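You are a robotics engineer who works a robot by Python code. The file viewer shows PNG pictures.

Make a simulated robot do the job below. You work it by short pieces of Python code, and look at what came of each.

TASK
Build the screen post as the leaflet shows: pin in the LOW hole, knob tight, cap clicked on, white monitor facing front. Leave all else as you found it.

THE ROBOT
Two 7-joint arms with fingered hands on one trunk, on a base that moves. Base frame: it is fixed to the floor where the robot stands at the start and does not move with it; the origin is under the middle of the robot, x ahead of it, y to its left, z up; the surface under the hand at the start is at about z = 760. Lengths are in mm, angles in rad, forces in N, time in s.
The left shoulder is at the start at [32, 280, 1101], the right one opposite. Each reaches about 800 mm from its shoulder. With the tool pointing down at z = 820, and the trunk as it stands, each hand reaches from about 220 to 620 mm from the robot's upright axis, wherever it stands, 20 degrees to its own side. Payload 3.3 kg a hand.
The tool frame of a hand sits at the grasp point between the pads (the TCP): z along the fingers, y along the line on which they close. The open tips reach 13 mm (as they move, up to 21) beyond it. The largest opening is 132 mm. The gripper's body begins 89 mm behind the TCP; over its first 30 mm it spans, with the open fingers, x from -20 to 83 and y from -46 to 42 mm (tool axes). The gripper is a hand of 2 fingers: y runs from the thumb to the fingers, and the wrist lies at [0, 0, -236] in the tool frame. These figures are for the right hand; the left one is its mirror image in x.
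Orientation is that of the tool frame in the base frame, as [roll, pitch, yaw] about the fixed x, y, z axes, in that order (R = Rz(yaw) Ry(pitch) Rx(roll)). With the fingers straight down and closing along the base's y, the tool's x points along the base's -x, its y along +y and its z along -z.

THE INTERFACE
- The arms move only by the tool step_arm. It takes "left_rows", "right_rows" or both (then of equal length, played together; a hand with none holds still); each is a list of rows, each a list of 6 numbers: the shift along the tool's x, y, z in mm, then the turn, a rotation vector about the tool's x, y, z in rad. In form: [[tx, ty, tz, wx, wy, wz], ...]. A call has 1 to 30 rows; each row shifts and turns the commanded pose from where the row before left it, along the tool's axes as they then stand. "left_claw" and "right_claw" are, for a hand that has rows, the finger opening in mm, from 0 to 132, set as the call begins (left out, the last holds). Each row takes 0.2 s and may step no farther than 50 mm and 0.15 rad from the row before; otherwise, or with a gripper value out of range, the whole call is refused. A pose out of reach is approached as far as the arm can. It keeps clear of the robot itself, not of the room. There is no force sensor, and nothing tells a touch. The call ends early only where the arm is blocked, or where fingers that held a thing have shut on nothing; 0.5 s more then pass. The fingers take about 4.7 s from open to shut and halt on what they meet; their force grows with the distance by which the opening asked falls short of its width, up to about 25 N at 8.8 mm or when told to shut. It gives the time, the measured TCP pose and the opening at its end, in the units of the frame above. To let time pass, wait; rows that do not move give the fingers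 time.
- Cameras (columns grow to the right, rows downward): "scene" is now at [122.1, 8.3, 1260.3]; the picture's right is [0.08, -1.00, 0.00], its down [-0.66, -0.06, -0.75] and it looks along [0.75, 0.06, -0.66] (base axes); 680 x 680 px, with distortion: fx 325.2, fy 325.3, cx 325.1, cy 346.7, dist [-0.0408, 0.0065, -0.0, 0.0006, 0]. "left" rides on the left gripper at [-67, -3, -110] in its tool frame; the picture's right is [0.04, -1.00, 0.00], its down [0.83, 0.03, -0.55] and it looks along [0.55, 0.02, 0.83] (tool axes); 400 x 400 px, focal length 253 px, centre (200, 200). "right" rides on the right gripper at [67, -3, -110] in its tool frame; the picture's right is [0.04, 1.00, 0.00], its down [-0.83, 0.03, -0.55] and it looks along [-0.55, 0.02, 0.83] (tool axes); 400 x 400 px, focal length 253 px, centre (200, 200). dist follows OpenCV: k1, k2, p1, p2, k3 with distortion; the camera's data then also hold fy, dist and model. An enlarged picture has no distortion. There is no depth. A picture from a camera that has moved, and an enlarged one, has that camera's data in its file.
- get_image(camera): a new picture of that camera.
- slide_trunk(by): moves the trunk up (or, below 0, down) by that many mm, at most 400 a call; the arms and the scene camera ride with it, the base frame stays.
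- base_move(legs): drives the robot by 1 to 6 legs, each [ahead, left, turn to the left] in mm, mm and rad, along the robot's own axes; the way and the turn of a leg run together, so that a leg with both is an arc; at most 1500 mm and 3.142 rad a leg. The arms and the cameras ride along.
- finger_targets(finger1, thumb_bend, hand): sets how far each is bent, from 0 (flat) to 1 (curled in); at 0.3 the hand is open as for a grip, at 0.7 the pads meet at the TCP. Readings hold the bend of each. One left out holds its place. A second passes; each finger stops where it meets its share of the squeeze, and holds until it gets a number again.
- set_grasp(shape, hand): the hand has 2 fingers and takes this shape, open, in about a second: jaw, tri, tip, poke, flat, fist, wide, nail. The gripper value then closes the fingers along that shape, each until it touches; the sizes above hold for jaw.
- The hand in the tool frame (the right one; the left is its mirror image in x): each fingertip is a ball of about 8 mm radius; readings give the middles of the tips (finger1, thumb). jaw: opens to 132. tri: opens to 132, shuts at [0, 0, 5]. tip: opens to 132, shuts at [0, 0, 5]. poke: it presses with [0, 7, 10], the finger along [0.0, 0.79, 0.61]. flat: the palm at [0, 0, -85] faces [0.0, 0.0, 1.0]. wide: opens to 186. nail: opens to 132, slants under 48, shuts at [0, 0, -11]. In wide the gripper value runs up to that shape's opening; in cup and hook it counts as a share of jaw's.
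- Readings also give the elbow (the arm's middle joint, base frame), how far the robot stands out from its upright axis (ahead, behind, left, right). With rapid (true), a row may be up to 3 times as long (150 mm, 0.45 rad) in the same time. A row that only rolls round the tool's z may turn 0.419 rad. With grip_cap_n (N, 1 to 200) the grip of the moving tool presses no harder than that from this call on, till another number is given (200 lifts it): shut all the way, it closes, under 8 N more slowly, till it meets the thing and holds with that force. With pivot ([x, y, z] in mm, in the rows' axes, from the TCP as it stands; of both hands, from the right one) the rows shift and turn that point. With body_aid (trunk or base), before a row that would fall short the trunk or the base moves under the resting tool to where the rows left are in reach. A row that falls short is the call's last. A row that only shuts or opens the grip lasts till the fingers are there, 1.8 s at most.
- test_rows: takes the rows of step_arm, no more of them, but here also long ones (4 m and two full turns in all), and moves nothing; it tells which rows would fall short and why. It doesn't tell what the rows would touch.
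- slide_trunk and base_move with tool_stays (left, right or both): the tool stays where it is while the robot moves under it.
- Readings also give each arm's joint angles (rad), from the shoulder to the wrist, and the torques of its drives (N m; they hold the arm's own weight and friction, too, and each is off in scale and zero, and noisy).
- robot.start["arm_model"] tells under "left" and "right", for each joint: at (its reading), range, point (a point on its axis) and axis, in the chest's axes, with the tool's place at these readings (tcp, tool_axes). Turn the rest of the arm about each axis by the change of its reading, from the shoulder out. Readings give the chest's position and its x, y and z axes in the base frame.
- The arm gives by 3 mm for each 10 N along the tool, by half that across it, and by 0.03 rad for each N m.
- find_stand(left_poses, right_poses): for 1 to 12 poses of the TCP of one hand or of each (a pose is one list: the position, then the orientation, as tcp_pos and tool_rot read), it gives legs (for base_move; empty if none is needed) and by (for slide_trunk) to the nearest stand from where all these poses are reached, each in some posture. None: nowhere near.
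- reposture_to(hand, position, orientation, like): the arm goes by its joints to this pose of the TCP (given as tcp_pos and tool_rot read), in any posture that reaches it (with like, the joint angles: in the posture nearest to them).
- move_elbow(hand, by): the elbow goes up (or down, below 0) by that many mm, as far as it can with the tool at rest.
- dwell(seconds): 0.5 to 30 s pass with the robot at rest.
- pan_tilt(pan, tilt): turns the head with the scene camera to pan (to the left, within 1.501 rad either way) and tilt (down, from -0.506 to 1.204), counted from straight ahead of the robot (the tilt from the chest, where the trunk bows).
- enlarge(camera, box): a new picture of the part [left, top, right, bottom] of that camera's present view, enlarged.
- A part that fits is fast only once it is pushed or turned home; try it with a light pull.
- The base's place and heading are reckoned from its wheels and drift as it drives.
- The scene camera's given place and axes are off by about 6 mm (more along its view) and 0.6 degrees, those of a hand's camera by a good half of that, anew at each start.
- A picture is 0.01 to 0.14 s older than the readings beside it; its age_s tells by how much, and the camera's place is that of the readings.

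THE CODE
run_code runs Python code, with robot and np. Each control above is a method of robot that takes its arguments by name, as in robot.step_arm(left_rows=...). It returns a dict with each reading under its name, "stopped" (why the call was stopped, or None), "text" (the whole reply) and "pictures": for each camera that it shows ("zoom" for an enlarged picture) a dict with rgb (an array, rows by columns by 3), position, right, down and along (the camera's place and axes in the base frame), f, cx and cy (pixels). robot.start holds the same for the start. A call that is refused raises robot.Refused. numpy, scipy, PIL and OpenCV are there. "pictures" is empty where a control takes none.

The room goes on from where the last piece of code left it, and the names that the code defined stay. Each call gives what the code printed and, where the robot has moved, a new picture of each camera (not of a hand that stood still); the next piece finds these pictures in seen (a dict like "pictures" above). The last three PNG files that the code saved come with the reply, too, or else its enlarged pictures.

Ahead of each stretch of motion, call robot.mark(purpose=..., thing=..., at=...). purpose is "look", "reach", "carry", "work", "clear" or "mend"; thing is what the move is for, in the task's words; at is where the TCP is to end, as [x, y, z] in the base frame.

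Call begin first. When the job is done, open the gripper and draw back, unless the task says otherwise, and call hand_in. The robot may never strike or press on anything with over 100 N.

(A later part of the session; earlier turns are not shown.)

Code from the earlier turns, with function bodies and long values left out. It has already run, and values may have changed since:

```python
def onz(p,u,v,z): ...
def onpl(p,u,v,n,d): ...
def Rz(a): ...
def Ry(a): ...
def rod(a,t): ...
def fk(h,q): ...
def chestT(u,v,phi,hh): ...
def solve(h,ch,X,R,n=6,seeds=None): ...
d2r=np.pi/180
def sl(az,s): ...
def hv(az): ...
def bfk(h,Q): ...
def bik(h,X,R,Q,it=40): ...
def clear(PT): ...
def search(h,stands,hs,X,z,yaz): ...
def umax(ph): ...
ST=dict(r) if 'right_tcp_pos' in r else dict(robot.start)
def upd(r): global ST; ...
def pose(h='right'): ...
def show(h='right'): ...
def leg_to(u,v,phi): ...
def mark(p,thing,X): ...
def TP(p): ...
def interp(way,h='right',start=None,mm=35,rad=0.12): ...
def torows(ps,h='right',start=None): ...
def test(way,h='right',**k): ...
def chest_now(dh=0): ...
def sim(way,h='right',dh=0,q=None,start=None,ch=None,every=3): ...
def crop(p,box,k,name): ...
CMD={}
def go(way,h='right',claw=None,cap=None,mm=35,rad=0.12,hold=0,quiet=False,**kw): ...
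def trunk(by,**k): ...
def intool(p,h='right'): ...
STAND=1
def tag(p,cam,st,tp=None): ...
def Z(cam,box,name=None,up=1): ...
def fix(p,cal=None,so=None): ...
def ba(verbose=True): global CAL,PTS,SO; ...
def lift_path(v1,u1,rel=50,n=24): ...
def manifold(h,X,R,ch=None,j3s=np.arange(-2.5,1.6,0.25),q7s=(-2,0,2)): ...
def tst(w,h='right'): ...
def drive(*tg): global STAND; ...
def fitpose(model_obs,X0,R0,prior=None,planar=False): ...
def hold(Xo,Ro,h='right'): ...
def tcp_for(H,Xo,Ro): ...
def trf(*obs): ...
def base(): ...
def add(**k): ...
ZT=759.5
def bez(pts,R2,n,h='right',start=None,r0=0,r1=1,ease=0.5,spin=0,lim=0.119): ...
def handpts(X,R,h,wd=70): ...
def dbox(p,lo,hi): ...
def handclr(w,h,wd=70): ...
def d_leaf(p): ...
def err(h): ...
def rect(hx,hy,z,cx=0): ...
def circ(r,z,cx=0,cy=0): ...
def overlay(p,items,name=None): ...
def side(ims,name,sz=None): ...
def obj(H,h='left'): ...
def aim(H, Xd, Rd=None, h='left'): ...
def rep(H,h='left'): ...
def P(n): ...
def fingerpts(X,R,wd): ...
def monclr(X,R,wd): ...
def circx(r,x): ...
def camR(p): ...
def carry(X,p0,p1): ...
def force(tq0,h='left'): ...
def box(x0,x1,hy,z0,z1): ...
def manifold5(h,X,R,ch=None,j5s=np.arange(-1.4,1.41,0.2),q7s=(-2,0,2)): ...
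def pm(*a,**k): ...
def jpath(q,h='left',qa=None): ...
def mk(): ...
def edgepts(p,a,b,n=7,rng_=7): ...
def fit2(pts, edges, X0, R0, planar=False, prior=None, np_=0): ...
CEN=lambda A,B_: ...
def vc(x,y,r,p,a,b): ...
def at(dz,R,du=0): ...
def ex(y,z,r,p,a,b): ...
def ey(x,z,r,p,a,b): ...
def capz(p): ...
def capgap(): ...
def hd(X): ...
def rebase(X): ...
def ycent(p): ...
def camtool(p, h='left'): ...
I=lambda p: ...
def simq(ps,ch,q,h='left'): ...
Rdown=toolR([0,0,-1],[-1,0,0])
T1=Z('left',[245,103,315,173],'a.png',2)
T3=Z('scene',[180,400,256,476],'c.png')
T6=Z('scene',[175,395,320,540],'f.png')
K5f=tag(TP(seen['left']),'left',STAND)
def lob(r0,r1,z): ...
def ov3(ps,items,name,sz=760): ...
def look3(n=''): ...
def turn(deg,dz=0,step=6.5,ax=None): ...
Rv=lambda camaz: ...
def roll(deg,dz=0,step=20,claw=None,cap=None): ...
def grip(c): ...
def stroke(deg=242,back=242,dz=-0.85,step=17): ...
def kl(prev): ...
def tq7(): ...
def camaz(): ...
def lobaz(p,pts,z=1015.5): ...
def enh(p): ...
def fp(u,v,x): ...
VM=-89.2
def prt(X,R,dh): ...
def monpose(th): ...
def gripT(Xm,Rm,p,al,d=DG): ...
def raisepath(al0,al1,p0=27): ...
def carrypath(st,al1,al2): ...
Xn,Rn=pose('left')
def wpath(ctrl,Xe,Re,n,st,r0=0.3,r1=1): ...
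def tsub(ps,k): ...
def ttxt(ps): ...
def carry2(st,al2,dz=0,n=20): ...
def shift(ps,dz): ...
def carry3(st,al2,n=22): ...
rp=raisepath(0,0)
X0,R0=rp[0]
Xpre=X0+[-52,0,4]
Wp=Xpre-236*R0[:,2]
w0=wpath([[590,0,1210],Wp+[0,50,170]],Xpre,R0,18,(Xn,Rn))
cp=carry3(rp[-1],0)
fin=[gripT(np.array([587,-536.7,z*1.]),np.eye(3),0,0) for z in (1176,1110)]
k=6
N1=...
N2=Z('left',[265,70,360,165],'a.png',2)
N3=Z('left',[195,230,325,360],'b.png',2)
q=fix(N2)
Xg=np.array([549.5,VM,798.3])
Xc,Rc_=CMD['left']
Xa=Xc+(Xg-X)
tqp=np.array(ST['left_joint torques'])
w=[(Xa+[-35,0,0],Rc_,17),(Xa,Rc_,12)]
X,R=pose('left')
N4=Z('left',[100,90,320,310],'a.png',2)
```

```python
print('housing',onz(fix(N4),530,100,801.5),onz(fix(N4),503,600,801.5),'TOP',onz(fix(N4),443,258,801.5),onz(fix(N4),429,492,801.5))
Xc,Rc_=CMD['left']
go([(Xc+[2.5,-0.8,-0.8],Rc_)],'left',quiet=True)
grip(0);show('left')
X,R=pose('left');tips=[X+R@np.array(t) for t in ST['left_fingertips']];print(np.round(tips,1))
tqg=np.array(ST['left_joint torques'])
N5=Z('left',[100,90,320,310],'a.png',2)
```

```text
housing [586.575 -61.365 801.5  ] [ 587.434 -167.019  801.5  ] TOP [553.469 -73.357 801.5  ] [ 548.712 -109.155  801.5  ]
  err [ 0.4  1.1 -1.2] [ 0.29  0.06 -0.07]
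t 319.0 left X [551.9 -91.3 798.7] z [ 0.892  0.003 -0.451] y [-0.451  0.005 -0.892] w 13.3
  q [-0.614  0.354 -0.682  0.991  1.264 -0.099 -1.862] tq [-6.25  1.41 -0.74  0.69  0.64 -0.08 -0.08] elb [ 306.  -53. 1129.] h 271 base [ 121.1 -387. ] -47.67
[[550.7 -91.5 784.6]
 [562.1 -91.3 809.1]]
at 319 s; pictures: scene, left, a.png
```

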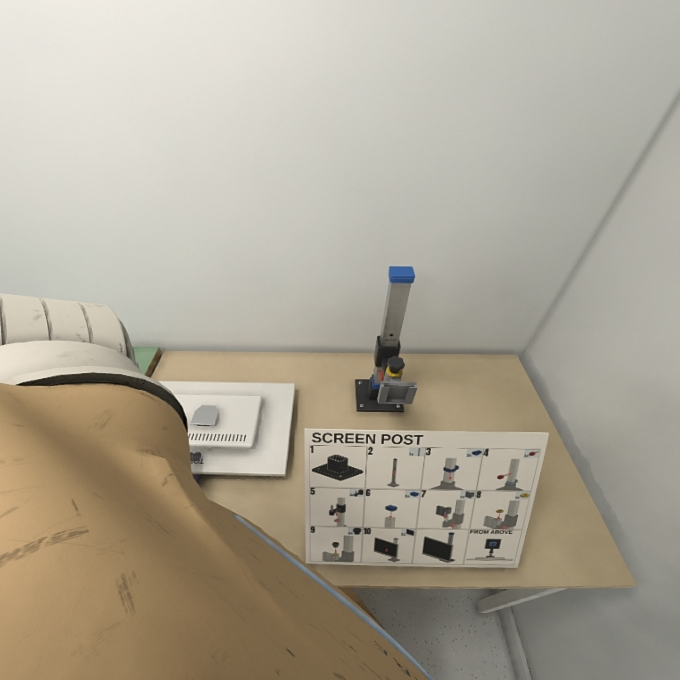

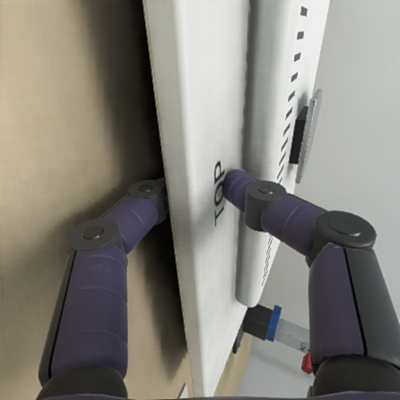

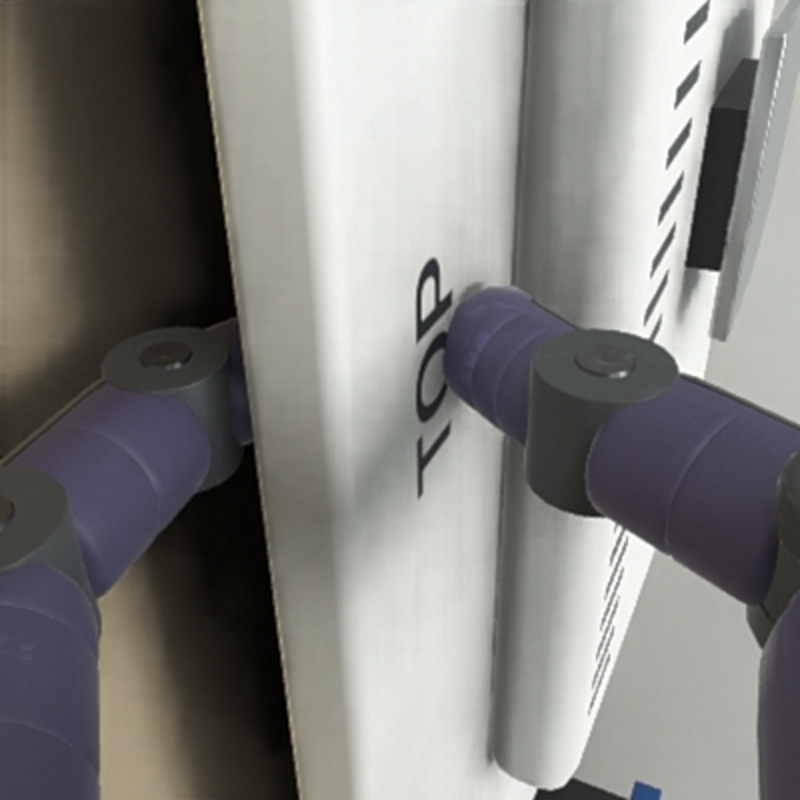

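```python
DG=30.5
def rpose(th,al=0): return gripT(*monpose(th),max(0,27-th*0.75),al,DG)
Xc,Rc_=CMD['left'];OFF=Xc-rpose(0)[0];print(OFF)
ths=[1.5,4,7.5,11.5,15.5,19.5,23.5,27,30]
w=[(rpose(t)[0]+OFF,rpose(t)[1]) for t in ths]
mark('carry','white monitor',[587,-536.7,1085])
if tst(w,'left'): go(w,'left');print(force(tqg))
X,R=pose('left');print(ST['left_fingertips'])
N6=Z('left',[100,90,320,310],'a.png',2)
N7=Z('scene',[170,360,320,510],'b.png')
```

```text
[-0.794 -1.684  2.   ]
every row is in reach
t 321.9 left X [578.3 -90.1 888.2] z [ 0.823  0.003 -0.568] y [-0.568  0.001 -0.823] w 11.9
  q [-0.93   0.724 -0.604  1.81   1.285 -0.407 -2.159] tq [-4.41  4.31  1.64  3.61  2.25  1.32 -0.1 ] elb [ 358.   32. 1213.] h 269 base [ 121.1 -386.9] -47.67
  err [-0.7  0.8 -2.2] [0.17 0.12 0.1 ]
[ 0.7 -2.8 10. ]
[[0.1, 11.0, 2.9], [0.0, -13.1, 4.2]]
at 322 s; pictures: scene, left, a.png, b.png
```

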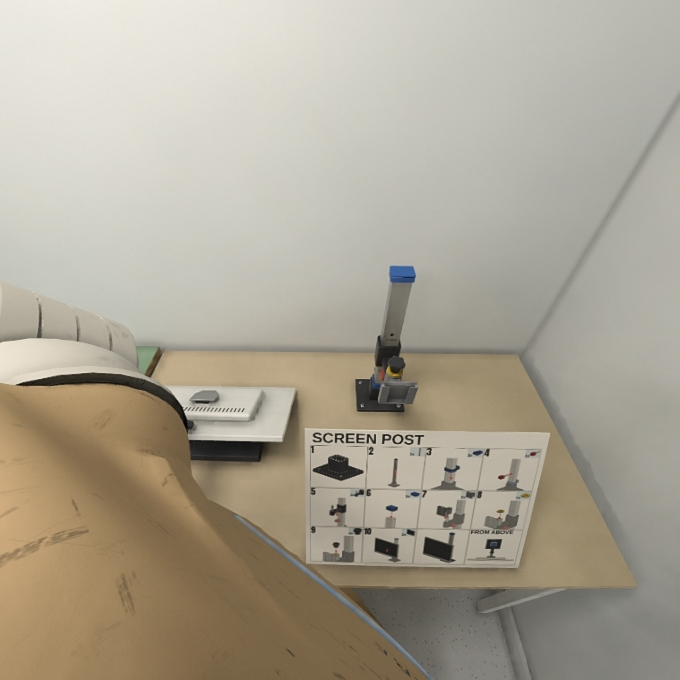

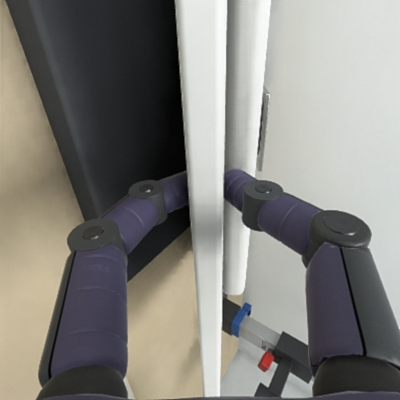

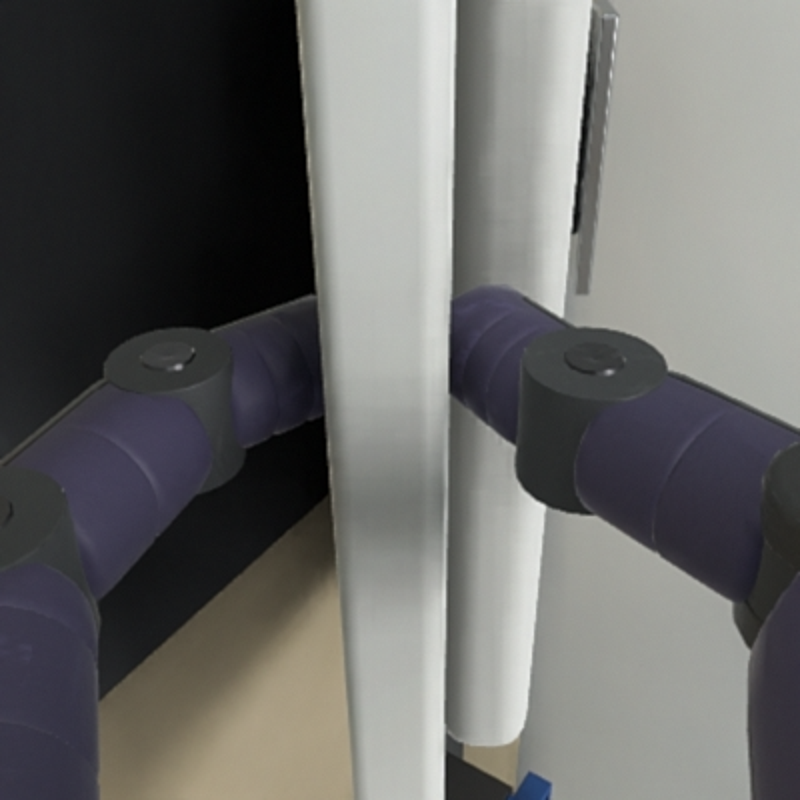

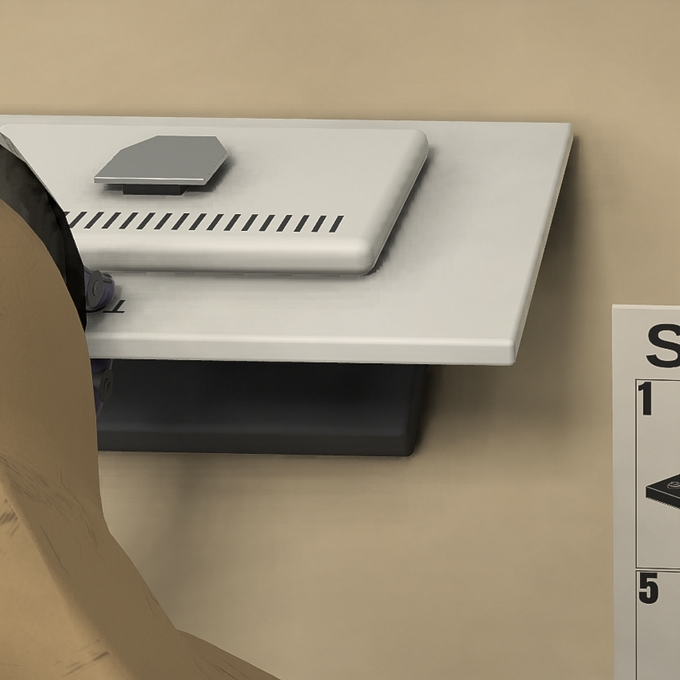

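```python
TG=dict(TL=(38.3,29.5,-105.5),TR=(38.3,-29.5,-105.5),ML=(38.3,29.5,-140.6),MR=(38.3,-29.5,-140.6),BL=(38.3,16.7,-159.9),BR=(38.3,-16.7,-159.9))
Xm0,Rm0=monpose(30)
obs=[(TG['TL'],N7,95,178),(TG['TR'],N7,206,180),(TG['ML'],N7,119,151),(TG['MR'],N7,227,152),(TG['BL'],N7,155,135),(TG['BR'],N7,216,136),
     ((5.3,-209,-1),N7,516,343),((5.3,-209.3,-259),N7,571,123),((-5.3,-209,-0.6),N7,513,365),(TG['TL'],N6,616,14),(TG['TR'],N6,589,293)]
Xm,Rm=fitpose(obs,Xm0,Rm0);print(Xm0)
X,R=pose('left');print([ (Rm.T@(X+R@np.array(t)-Xm)).round(1) for t in ST['left_fingertips']], 'bottom',Xm+Rm@[-6,0,-260])
print('block',onz(fix(N7),412,455,ZT),onz(fix(N7),100,451,ZT))
def geo(q):
    x,R_,P_,A=fk('left',np.array(q));c_,Rch=chest_now();return x@Rch.T,Rch@R_,P_@Rch.T,A@Rch.T
def gt(q,d):
    x,R_,P_,A=geo(q);return np.cross(A,x-d*R_[:,2]-P_)/1000
q_pre=[-0.623,0.354,-0.686,0.998,1.267,-0.101,-1.864];qn=ST['left_joint angles']
for d in (120,150):
    g0=gt(q_pre,d)[:,2];mh=1.31/g0[4];t=np.array(ST['left_joint torques'])-mh*gt(qn,d)[:,2];J=gt(qn,0)@Rm
    print(mh,(mh*g0).round(2),t.round(2),J[4:6].round(3))
```

```text
fit [557.6 -90.  898. ] rpy [  0.26 -61.14  -0.06] res [ 0.1  0.1 -0.7 -0.4  1.3 -0.3 -0.4 -0.3  1.1  0.8 -0.6  0.5 -0.9  0.6 -0.8 -0.2  0.8 -0.3  0.5  0.2  0.  -0.1]
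[557.504 -89.2   900.839]
[array([ -9.8,  -0.3, -24.7]), array([ 14. ,  -0.2, -28.4])] bottom [782.397 -89.033 767.255]
block [ 572.644 -227.671  759.5  ] [572.706 -55.512 759.5  ]
8.232367632490845 [-0.19  1.06  0.65  0.32  1.31  0.24  0.  ] [-4.45  3.4   0.71  2.75  1.25  0.88 -0.1 ] [[ 0.238  0.16  -0.023]
 [ 0.131 -0.196 -0.012]]
9.80129126911485 [-0.4   1.1   0.6   0.38  1.31  0.22  0.  ] [-4.29  3.34  0.74  2.55  1.24  0.93 -0.1 ] [[ 0.238  0.16  -0.023]
 [ 0.131 -0.196 -0.012]]
at 322 s; pictures: none, as the robot has not moved
```

```python
C0=CMD['left']
r=trunk(100,tool_stays='left');print(r['stopped']);show('left')
X,R=pose('left');print(X-C0[0])
ths=list(np.arange(33,87,3.6))+[88,89.5]
w=[(rpose(t)[0]+OFF*[1,0.6,max(0.2,1-(t-30)/40)],rpose(t)[1]) for t in ths]
q=sim(w,'left',every=4)
for al2 in (0,20):
    cp=carry3(w[-1],al2);fin=[gripT(np.array([587,-536.7,z*1.]),np.eye(3),0,al2) for z in (1176,1110)]
    print(ttxt(tsub([(X,R)]+w,14)+tsub(cp,13)+fin)[:200])
```

```text
None
t 324.0 left X [578.3 -90.3 887.7] z [ 0.824  0.    -0.567] y [-0.567  0.002 -0.824] w 11.8
  q [-0.665  0.511 -0.637  1.227  1.079 -0.251 -1.906] tq [-4.9   5.68  1.5   2.23  2.89  0.67 -0.12] elb [ 333.  -19. 1250.] h 369 base [ 121.1 -386.9] -47.67
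[-0.727  0.607 -2.721]
0 [584. -90. 898.] [-0.68  0.57 -0.66  1.3   1.08 -0.31 -1.91] e0.0 elb [ 348.  -10. 1258.] clr 134
4 [621. -90. 938.] [-0.64  1.1  -0.93  1.71  0.94 -0.72 -1.58] e0.0 elb [ 469.   14. 1337.] clr 203
8 [670. -90. 970.] [-0.26  1.55 -1.15  1.83  0.23 -0.63 -0.88] e0.0 elb [ 554.  -17. 1437.] clr 243
12 [725. -90. 989.] [ 0.    1.6  -1.    1.57 -0.41 -0.15 -0.75] e0.0 elb [ 564.  -25. 1454.] clr 294
16 [780. -90. 994.] [ 0.67  1.22 -1.07  0.66 -1.12  0.11 -1.35] e0.0 elb [ 592.  -96. 1382.] clr 307
every row is in reach
every row is in reach
at 324 s; pictures: scene, right
```

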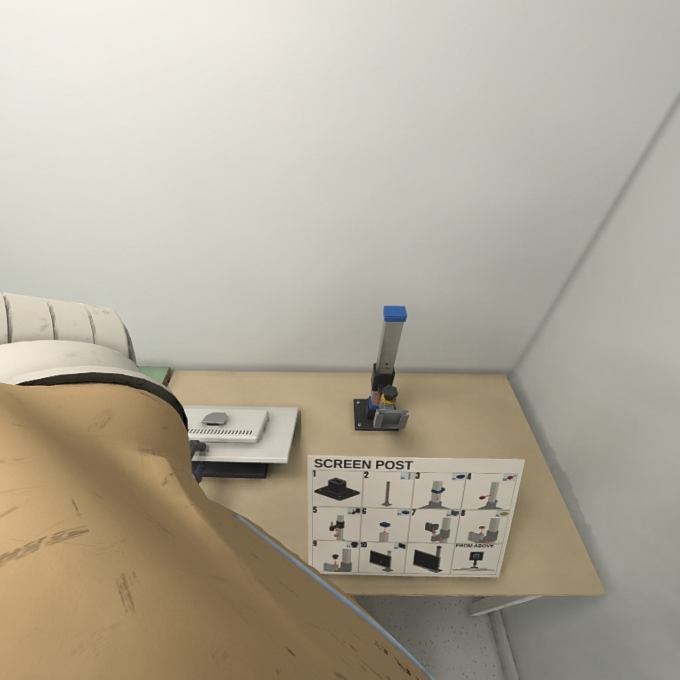

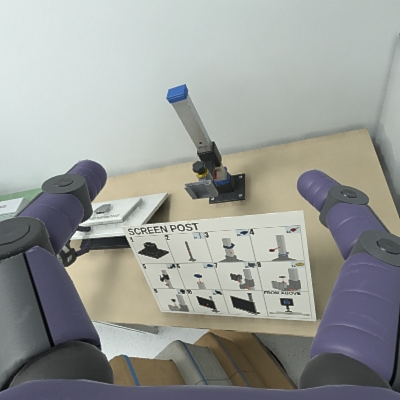

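```python
CMD['left']=(X+[0.5,-0.4,1.8],C0[1])
go(w,'left')
print(ST['left_fingertips']);tqs=np.array(ST['left_joint torques'])
N8=Z('left',[100,90,320,310],'a.png',2)
N9=Z('scene',[140,280,320,460],'b.png')
N10=Z('right',[20,100,190,270],'c.png',2)
```

```text
t 327.9 left X [779.4 -88.1 995. ] z [ 0.006  0.002 -1.   ] y [-1.    -0.001 -0.006] w 12.9
  q [ 0.447  1.18  -0.522  0.604 -1.248 -0.166 -1.55 ] tq [ 5.93 11.36  3.17  1.87  0.01  0.56  0.  ] elb [ 585.  -92. 1369.] h 369 base [ 121.1 -386.9] -47.67
  err [-0.2  2.1  0.5] [0.11 0.18 0.05]
[[-0.1, 11.0, 2.9], [-0.1, -12.5, 4.4]]
at 328 s; pictures: scene, left, a.png, b.png, c.png
```

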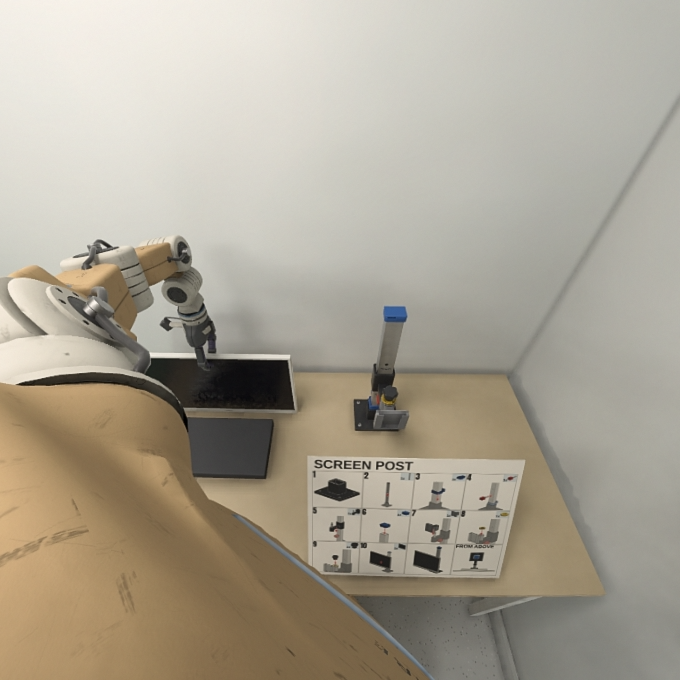

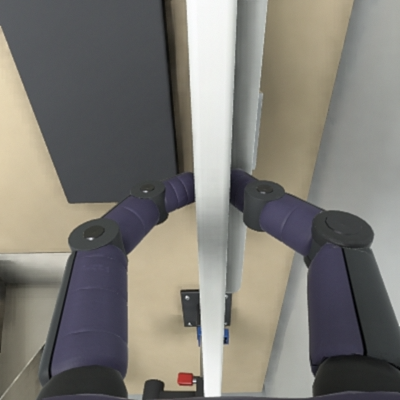

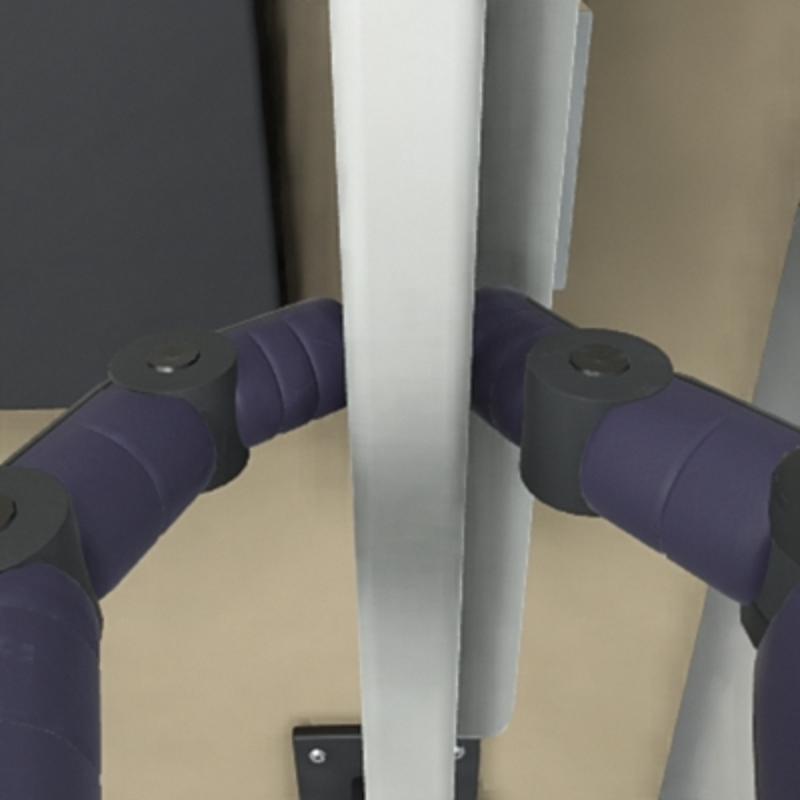

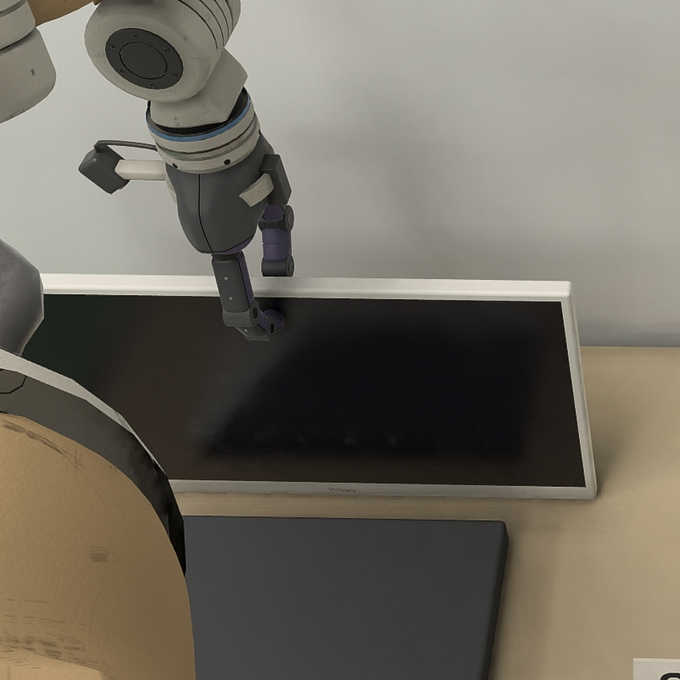

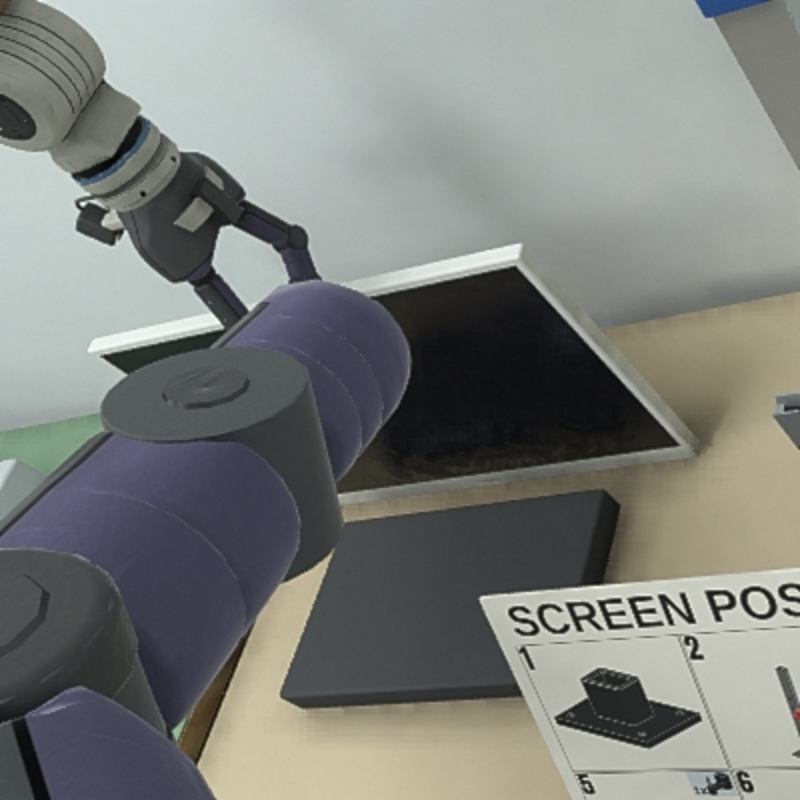

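```python
Xm0,Rm0=monpose(90)
obs=[((5.3,-209,-1),N9,571,282),((-5.3,-209,-0.6),N9,568,293),((-5.3,-209.3,-259.3),N9,594,499),((5.3,-209,-1),N10,520,243),((-5.3,-209.3,-259.3),N10,694,457),((-5.3,209,-0.6),N10,88,350),(TG['TL'],N8,592,12),(TG['TR'],N8,566,288)]
Xm,Rm=fitpose(obs,Xm0,Rm0)
for p,uv in ((N9,(561,301)),(N10,(514,265)),(N9,(585,487)),(N10,(680,444)),(N10,(102,357))):
    print((Rm.T@(onpl(fix(p),*uv,Rm[:,0],Rm[:,0]@Xm-6)-Xm)).round(1))
X,R=pose('left');print([ (Rm.T@(X+R@np.array(t)-Xm)).round(1) for t in ST['left_fingertips']])
Xc,Rc_=CMD['left']
go([(Xc+[0,0,5],Rc_,5),(Xc+[-1,0,18],Rdown,7)],'left');print(force(tqs),ST['left_fingertips'])
N11=Z('left',[100,90,320,310],'a.png',2)
N12=Z('scene',[140,280,320,460],'b.png')
N13=Z('right',[20,100,190,270],'c.png',2)
```

```text
fit [ 781.  -87. 1020.] rpy [-0.03 -0.82 -0.57] res [-0.9 -0.4  0.1 -0.3  0.8  0.5 -0.4  0.6  2.7  1.3 -2.1  0.3  1.3  0.1  1.  -0.2]
[  -6.  -203.5   -8.5]
[  -6.  -203.2   -7.9]
[  -6.  -202.5 -239.2]
[  -6.  -206.6 -234.7]
[ -6.  201.4 -10.5]
[array([-12.9,  -1.1, -27.8]), array([ 10.5,  -0.9, -29.5])]
t 329.0 left X [ 778.9  -89.5 1008.6] z [-0.001  0.004 -1.   ] y [-1.     0.001  0.001] w 10.4
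  q [ 0.398  1.223 -0.483  0.709 -1.283 -0.164 -1.477] tq [ 8.81 19.65  5.32  1.37  0.04 -0.05 -0.07] elb [ 583.  -82. 1378.] h 370 base [ 121.1 -387. ] -47.67
  err [ 0.4  0.7 -3.9] [ 0.23  0.03 -0.07]
[ 0.3  2.7 18.8] [[-0.4, 12.6, 4.7], [-0.1, -12.5, 4.4]]
at 329 s; pictures: scene, left, a.png, b.png, c.png
```

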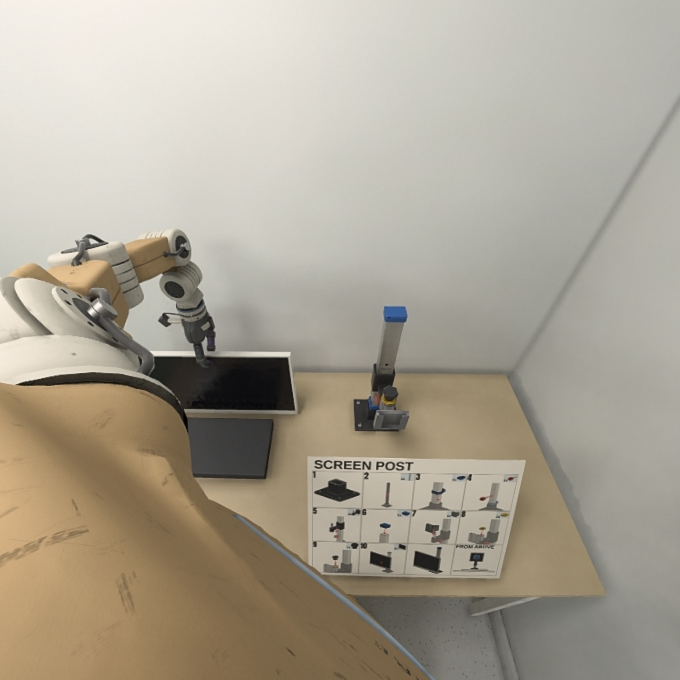

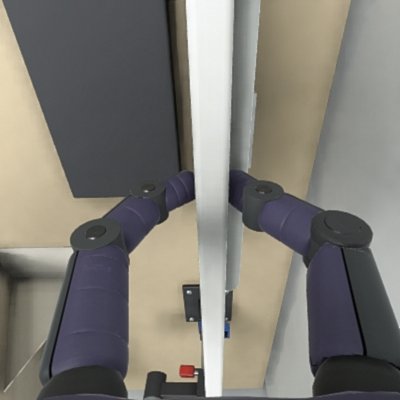

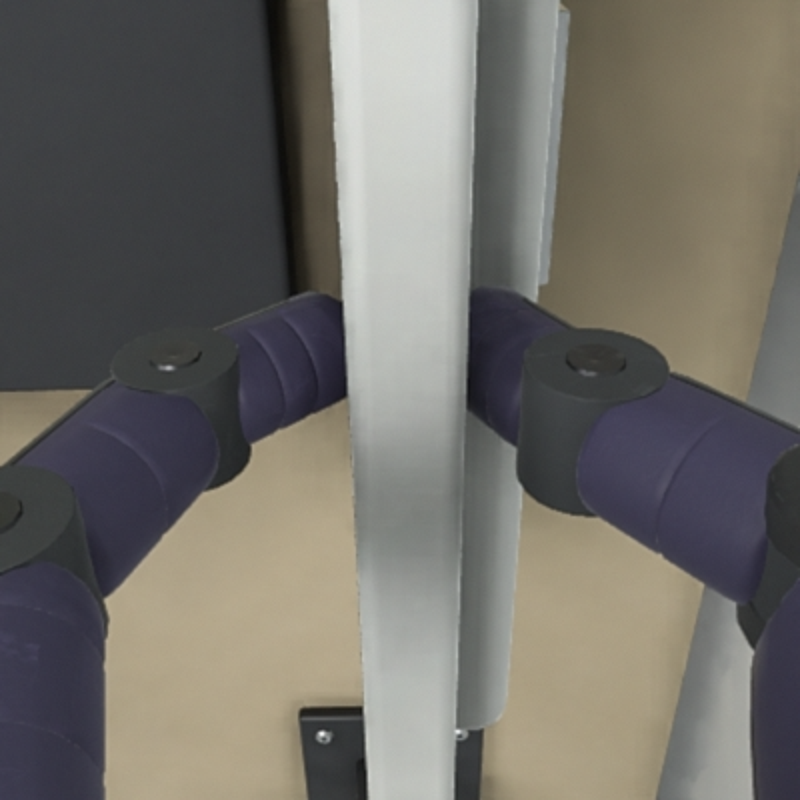

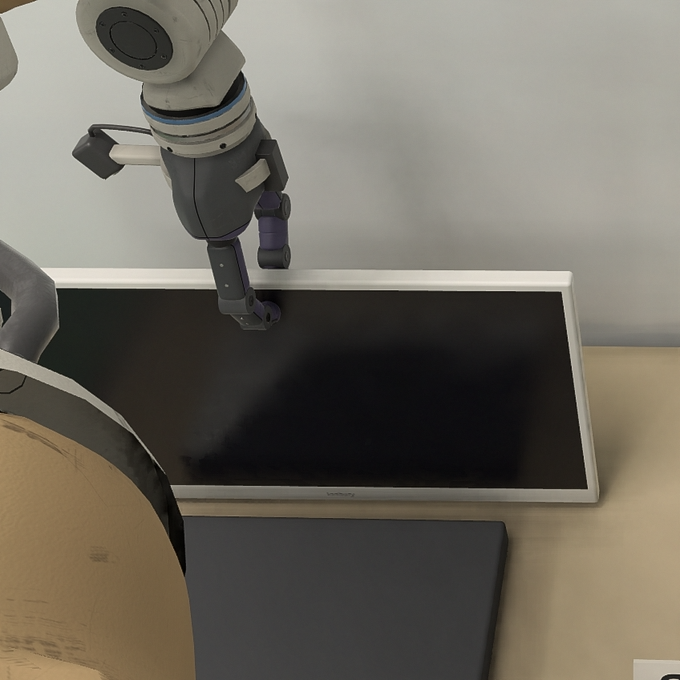

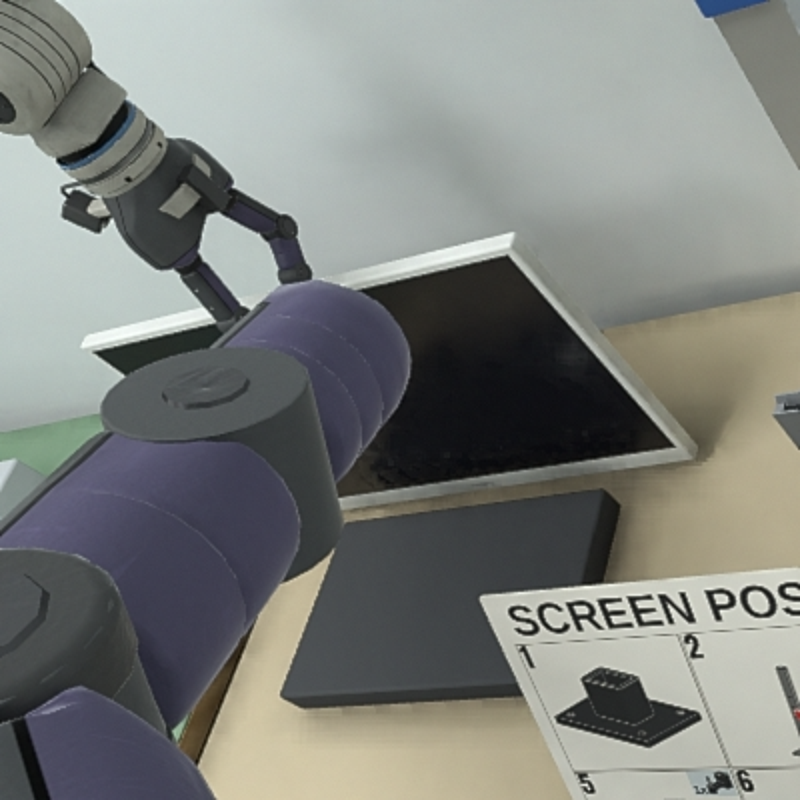

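```python
SC=dict(TR=(-6.2,-203,-8.3),BR=(-6.2,-203,-238),TL=(-6.2,203,-8.3),BL=(-6.2,203,-238))
obs=[(SC['TR'],N12,562,292),(SC['BR'],N12,587,489),(SC['TR'],N13,508,254),(SC['BR'],N13,677,446),(SC['TL'],N13,93,351),(TG['TL'],N11,569,10),(TG['TR'],N11,548,283)]
Xm,Rm=fitpose(obs,Xm,Rm);print('bottom',Xm+Rm@[0,0,-260])
C=CMD['left'];r=upd(robot.dwell(seconds=2.5));CMD['left']=C;show('left')
N14=Z('left',[100,90,320,310],'a.png',2)
def edges(p,y):
    a=np.asarray(p['rgb']).astype(float)[y-3:y+4].mean(0).mean(1);g=np.abs(np.gradient(a))
    from scipy.signal import find_peaks
    pk,_=find_peaks(g[300:620],height=5,distance=8);pk+=300
    return [round(float((g[i-3:i+4]*np.arange(i-3,i+4)).sum()/g[i-3:i+4].sum()),1) for i in pk]
for p in (N8,N11,N14): print(edges(p,30),edges(p,200))
side([I(N11).crop((300,0,650,800)),I(N14).crop((300,0,650,800))],'a.png')
```

```text
fit [ 780.1  -89.1 1028.1] rpy [-0.48  1.38 -0.18] res [ 0.1 -0.5  1.2 -0.2  0.3  0.6 -1.6  1.7 -0.7  1.7  1.6  1.1  1.6  0.1]
bottom [773.836 -91.279 768.177]
t 331.5 left X [ 779.   -90.6 1008.3] z [-0.001  0.004 -1.   ] y [-1.     0.     0.001] w 10.5
  q [ 0.398  1.223 -0.483  0.709 -1.283 -0.164 -1.477] tq [ 8.83 19.46  5.07  1.52  0.14 -0.03 -0.03] elb [ 583.  -82. 1378.] h 370 base [ 121.1 -387. ] -47.67
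[329.6, 484.2, 575.8, 591.0] [337.4, 477.9, 560.7, 573.8]
[329.2, 477.0, 556.9, 567.8] [302.8, 337.4, 471.8, 543.6, 554.6]
[330.7, 479.1, 555.0, 564.7] [301.9, 339.7, 473.9, 541.9, 551.7]
at 331 s; pictures: scene, a.png
```

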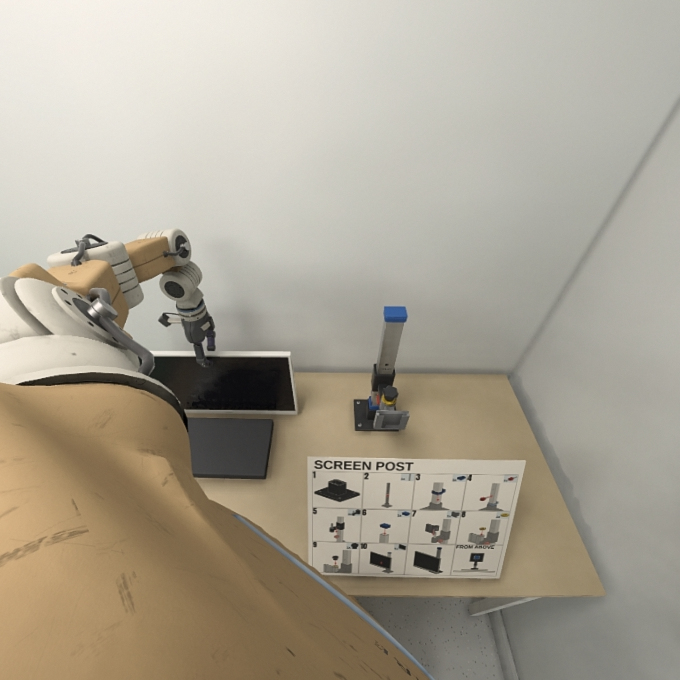

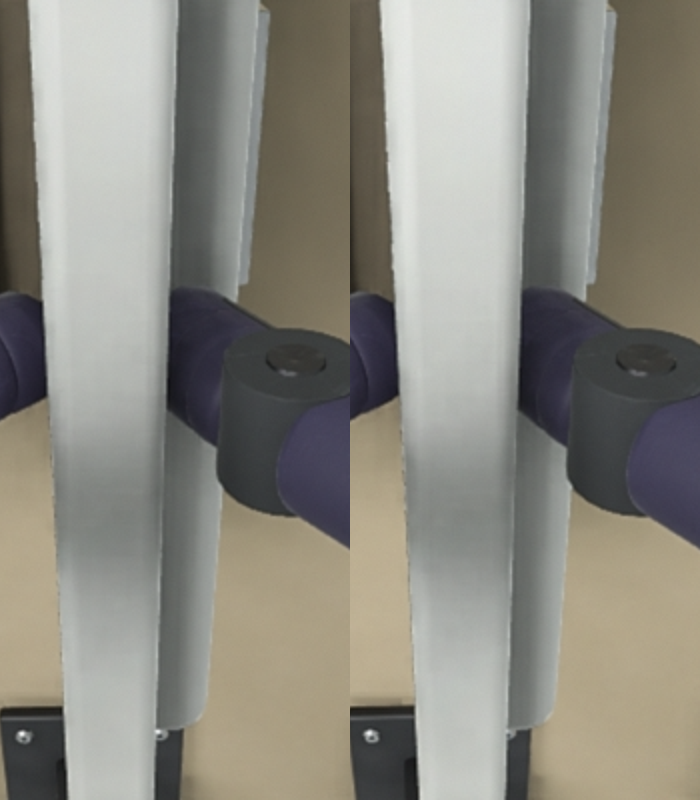

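```python
Rm=Ry(0.6*d2r)@Rm
HM=hold(Xm,Rm,'left');print(HM[0])
Xc,Rc_=CMD['left']
Re=Ry(-4*d2r)@Rz(-0.3*d2r)@Rdown
Xe=np.array([578,-536.7,1160.])
cp=bez([Xc+[0,0,100],Xc+[-100,0,95],[520,-100,1110],[535,-330,1150],Xe+[-20,70,0],Xe],Re,29,'left',ease=0.85)
def monpts(Xo,Ro):
    P_=[(x,y,z) for x in(-6,6) for y in np.linspace(-210,210,43) for z in np.linspace(0,-260,27)]+[(27.5,y,z) for y in np.linspace(-130,130,27) for z in np.linspace(-55,-205,16)]+[(38.4,y,z) for y in np.linspace(-30,30,7) for z in np.linspace(-105,-160,7)]
    return Xo+np.array(P_)@Ro.T
for i,(a,b,_) in enumerate(cp):
    if i%2: continue
    p=monpts(a+[1,0,16],np.eye(3))
    print(i,a.round(),'leaf %d head %d post %d block %d'%(d_leaf(p).min(),dbox(p,(618,-574,945),(760,-500,1006)).min(),dbox(p,(720,-598,760),(830,-475,1175)).min(),dbox(p,(572,-230,759),(743,52,789)).min()),round(np.linalg.norm(a-(cp[i-1][0] if i else Xc))))
q=sim(cp,'left',every=4)
print(ttxt([c[:2] for c in cp]+[(Xe+[9,0,-70],Re)]))
```

```text
[ -1.527  -1.063 -19.787]
0 [ 778.  -90. 1017.] leaf 266 head 200 post 174 block 30 5
2 [ 776.  -90. 1035.] leaf 264 head 200 post 174 block 28 10
4 [ 766.  -91. 1056.] leaf 255 head 199 post 174 block 29 13
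6 [ 745.  -93. 1077.] leaf 233 head 197 post 172 block 43 16
8 [ 710. -100. 1093.] leaf 197 head 190 post 165 block 59 21
10 [ 666. -118. 1105.] leaf 151 head 171 post 154 block 72 26
12 [ 622. -153. 1115.] leaf 104 head 136 post 144 block 82 30
14 [ 586. -207. 1125.] leaf 68 head 87 post 140 block 92 34
16 [ 563. -275. 1136.] leaf 46 head 50 post 146 block 102 37
18 [ 555. -348. 1145.] leaf 38 head 40 post 136 block 112 37
20 [ 557. -415. 1153.] leaf 39 head 32 post 127 block 119 32
22 [ 563. -469. 1157.] leaf 46 head 17 post 117 block 127 25
24 [ 570. -505. 1159.] leaf 53 head 12 post 110 block 142 17
26 [ 575. -527. 1160.] leaf 58 head 10 post 105 block 153 9
28 [ 578. -537. 1160.] leaf 61 head 10 post 102 block 159 4
0 [ 778.  -90. 1017.] [ 0.47  1.26 -0.63  0.74 -1.27 -0.08 -1.42] e0.0 elb [ 589.  -78. 1386.] clr 330
4 [ 766.  -91. 1056.] [ 0.57  1.48 -0.97  1.12 -1.17  0.1  -1.11] e0.0 elb [ 582.  -47. 1437.] clr 369
8 [ 710. -100. 1093.] [ 0.38  1.78 -0.99  1.66 -0.94  0.12 -0.74] e0.0 elb [ 557.  -16. 1509.] clr 355
12 [ 622. -153. 1115.] [ 0.31  1.92 -0.95  2.19 -0.87 -0.08 -0.36] e0.0 elb [ 545.  -15. 1549.] clr 303
15 [ 573. -239. 1131.] [ 0.31  1.5  -0.43  2.46 -1.47 -0.18  0.17] e44.6 elb [ 580.  -41. 1446.] clr 260
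16 [ 563. -275. 1136.] [ 1.18  1.37 -1.26  2.48 -1.47 -0.15  0.36] e68.7 elb [ 605.  -83. 1445.] clr 253
17 [ 557. -311. 1141.] [ 1.62  1.2  -1.77  2.45 -1.47 -0.14  0.5 ] e10.0 elb [ 624. -131. 1471.] clr 250
20 [ 557. -415. 1153.] [ 1.87  0.77 -2.05  2.2  -1.27 -0.03  0.63] e0.0 elb [ 628. -248. 1524.] clr 259
24 [ 570. -505. 1159.] [ 1.86  0.5  -2.05  1.82 -1.22  0.11  0.54] e0.0 elb [ 605. -324. 1533.] clr 267
28 [ 578. -537. 1160.] [ 1.84  0.41 -2.05  1.65 -1.22  0.16  0.47] e0.0 elb [ 593. -349. 1532.] clr 269
left hand would fall short: row 24, 25, 26, 27, 28, 29, 30 (row 24: joint 1, 2 at its end (1 is at the shoulder); short by 21.0 mm and 0.0 rad; another posture of the arm reaches the last pose; with body_aid the robot looks for a place from which the rows are in reach)
at 331 s; pictures: scene
```

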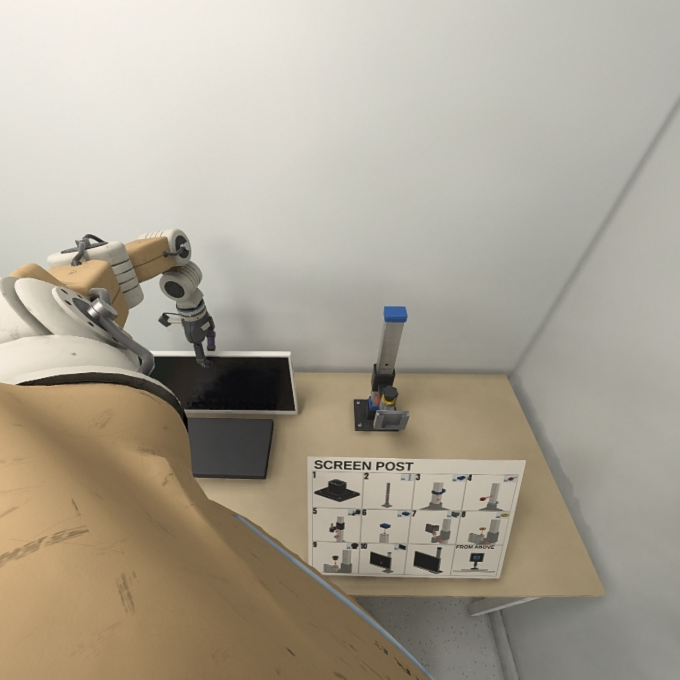

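```python
tip=onz(fix(K5f),281,214,ZT+1);print(tip,[onpl(fix(K5f),*uv,[0,1,0],tip[1]).round() for uv in ((240,285),(219,390))])
Lk=tag(TP(seen['left']),'left',STAND) if 'left' in seen else None
def chk(cp):
    o=[]
    for i,(a,b,_) in enumerate(cp):
        p=monpts(a+[1,0,16],Ry(2*d2r*(1-i/len(cp))))
        o.append([d_leaf(p).min(),dbox(p,(618,-574,945),(760,-500,1006)).min(),dbox(p,(572,-230,759),(743,52,789)).min(),dbox(p,(400,-780,759),(553,-354,790)).min(),np.linalg.norm(a-(cp[i-1][0] if i else Xc))])
    o=np.array(o);print('leaf,head,block,rib',o.min(0).round()[:4],'step',o[:,4].max().round(),len(cp))
for zl,ul in ((1058,545),(1066,540)):
    cp=bez([Xc+[0,0,80],Xc+[-70,-20,70],[ul,-150,zl],[ul,-330,zl-10],[555,-470,zl+20],Xe+[-14,10,-25],Xe],Re,29,'left',ease=0.8,r0=0.55)
    chk(cp);q=sim(cp,'left',every=4)
    print(ttxt([c[:2] for c in cp]+[(Xe+[9,0,-70],Re)]))
```

```text
[ 549.339 -355.7    760.5  ] [array([ 501., -356.,  836.]), array([ 484., -356.,  891.])]
leaf,head,block,rib [42.  6. 18. 40.] step 38.0 29
0 [ 778.  -90. 1018.] [ 0.47  1.26 -0.63  0.74 -1.27 -0.08 -1.42] e0.0 elb [ 589.  -78. 1386.] clr 330
4 [ 765.  -95. 1051.] [ 0.58  1.47 -0.99  1.12 -1.17  0.09 -1.1 ] e0.0 elb [ 583.  -49. 1433.] clr 364
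8 [ 702. -124. 1070.] [ 0.43  1.68 -1.    1.66 -1.    0.05 -0.71] e0.0 elb [ 566.  -22. 1483.] clr 324
12 [ 614. -214. 1068.] [ 0.39  1.55 -0.84  2.1  -1.18 -0.24 -0.25] e0.0 elb [ 576.  -35. 1453.] clr 233
16 [ 566. -357. 1078.] [ 1.4   1.03 -1.77  2.15 -1.33 -0.27  0.35] e0.0 elb [ 631. -177. 1436.] clr 188
20 [ 562. -476. 1111.] [ 1.69  0.6  -2.    1.88 -1.22 -0.04  0.51] e0.0 elb [ 620. -303. 1489.] clr 219
24 [ 572. -527. 1145.] [ 1.8   0.44 -2.03  1.69 -1.22  0.11  0.49] e0.0 elb [ 599. -343. 1520.] clr 254
28 [ 578. -537. 1160.] [ 1.84  0.41 -2.05  1.65 -1.22  0.16  0.47] e0.0 elb [ 594. -349. 1531.] clr 269
every row is in reach
leaf,head,block,rib [41.  6. 18. 45.] step 38.0 29
0 [ 778.  -90. 1018.] [ 0.47  1.26 -0.63  0.74 -1.27 -0.08 -1.42] e0.0 elb [ 589.  -78. 1386.] clr 330
4 [ 764.  -95. 1052.] [ 0.58  1.47 -0.98  1.12 -1.17  0.09 -1.1 ] e0.0 elb [ 583.  -49. 1433.] clr 364
8 [ 701. -124. 1072.] [ 0.43  1.68 -1.    1.67 -1.    0.05 -0.71] e0.0 elb [ 565.  -22. 1485.] clr 325
12 [ 612. -214. 1073.] [ 0.37  1.57 -0.82  2.12 -1.19 -0.23 -0.23] e0.0 elb [ 575.  -34. 1456.] clr 236
16 [ 563. -357. 1084.] [ 1.44  1.03 -1.79  2.17 -1.34 -0.25  0.38] e0.0 elb [ 632. -178. 1441.] clr 194
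20 [ 561. -476. 1115.] [ 1.7   0.6  -2.    1.89 -1.22 -0.03  0.52] e0.0 elb [ 620. -303. 1493.] clr 223
24 [ 572. -527. 1146.] [ 1.8   0.44 -2.03  1.69 -1.22  0.11  0.49] e0.0 elb [ 599. -343. 1520.] clr 254
28 [ 578. -537. 1160.] [ 1.84  0.41 -2.05  1.65 -1.22  0.16  0.47] e0.0 elb [ 594. -349. 1531.] clr 269
every row is in reach
at 331 s; pictures: scene
```

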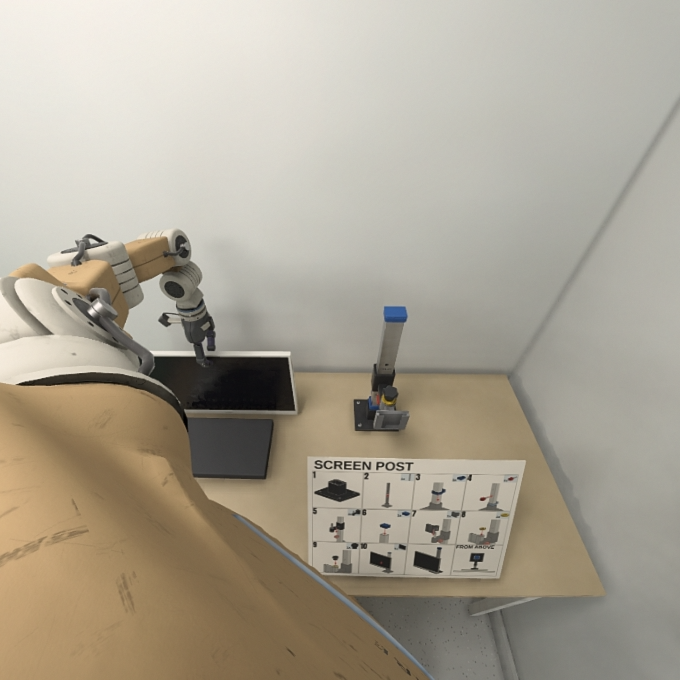

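```python
zl,ul=1058,542
Xe=np.array([577,-536.7,1162.])
cp=bez([Xc+[0,0,80],Xc+[-65,-25,70],[ul,-160,zl],[ul,-335,zl-10],[548,-470,zl+25],Xe+[-26,10,-12],Xe],Re,29,'left',ease=0.8,r0=0.55)
chk(cp);t=ttxt([c[:2] for c in cp]+[(Xe+[9,0,-70],Re)]);print(t)
if 'every' in t:
    go(cp,'left');rep(HM);print(ST['left_fingertips'])
    P1=Z('left',[130,50,330,250],'a.png',2)
```

```text
leaf,head,block,rib [36. 11. 19. 42.] step 38.0 29
every row is in reach
t 338.4 left X [ 576.5 -537.2 1160.9] z [ 0.067  0.001 -0.998] y [-0.998  0.008 -0.067] w 9.8
  q [ 1.855  0.428 -2.049  1.693 -1.218  0.154  0.49 ] tq [21.26  0.42  7.94 -1.49 -0.34 -0.41 -0.09] elb [ 593. -344. 1538.] h 369 base [ 121.1 -387. ] -47.67
  err [-0.5 -0.5 -1.1] [ 0.09  0.18 -0.17]
  obj [ 576.2 -535.7 1180.7] [-0.59 -1.87 -0.65]
[[0.7, 10.9, 6.0], [-0.1, -12.5, 4.4]]
at 338 s; pictures: scene, left, a.png
```

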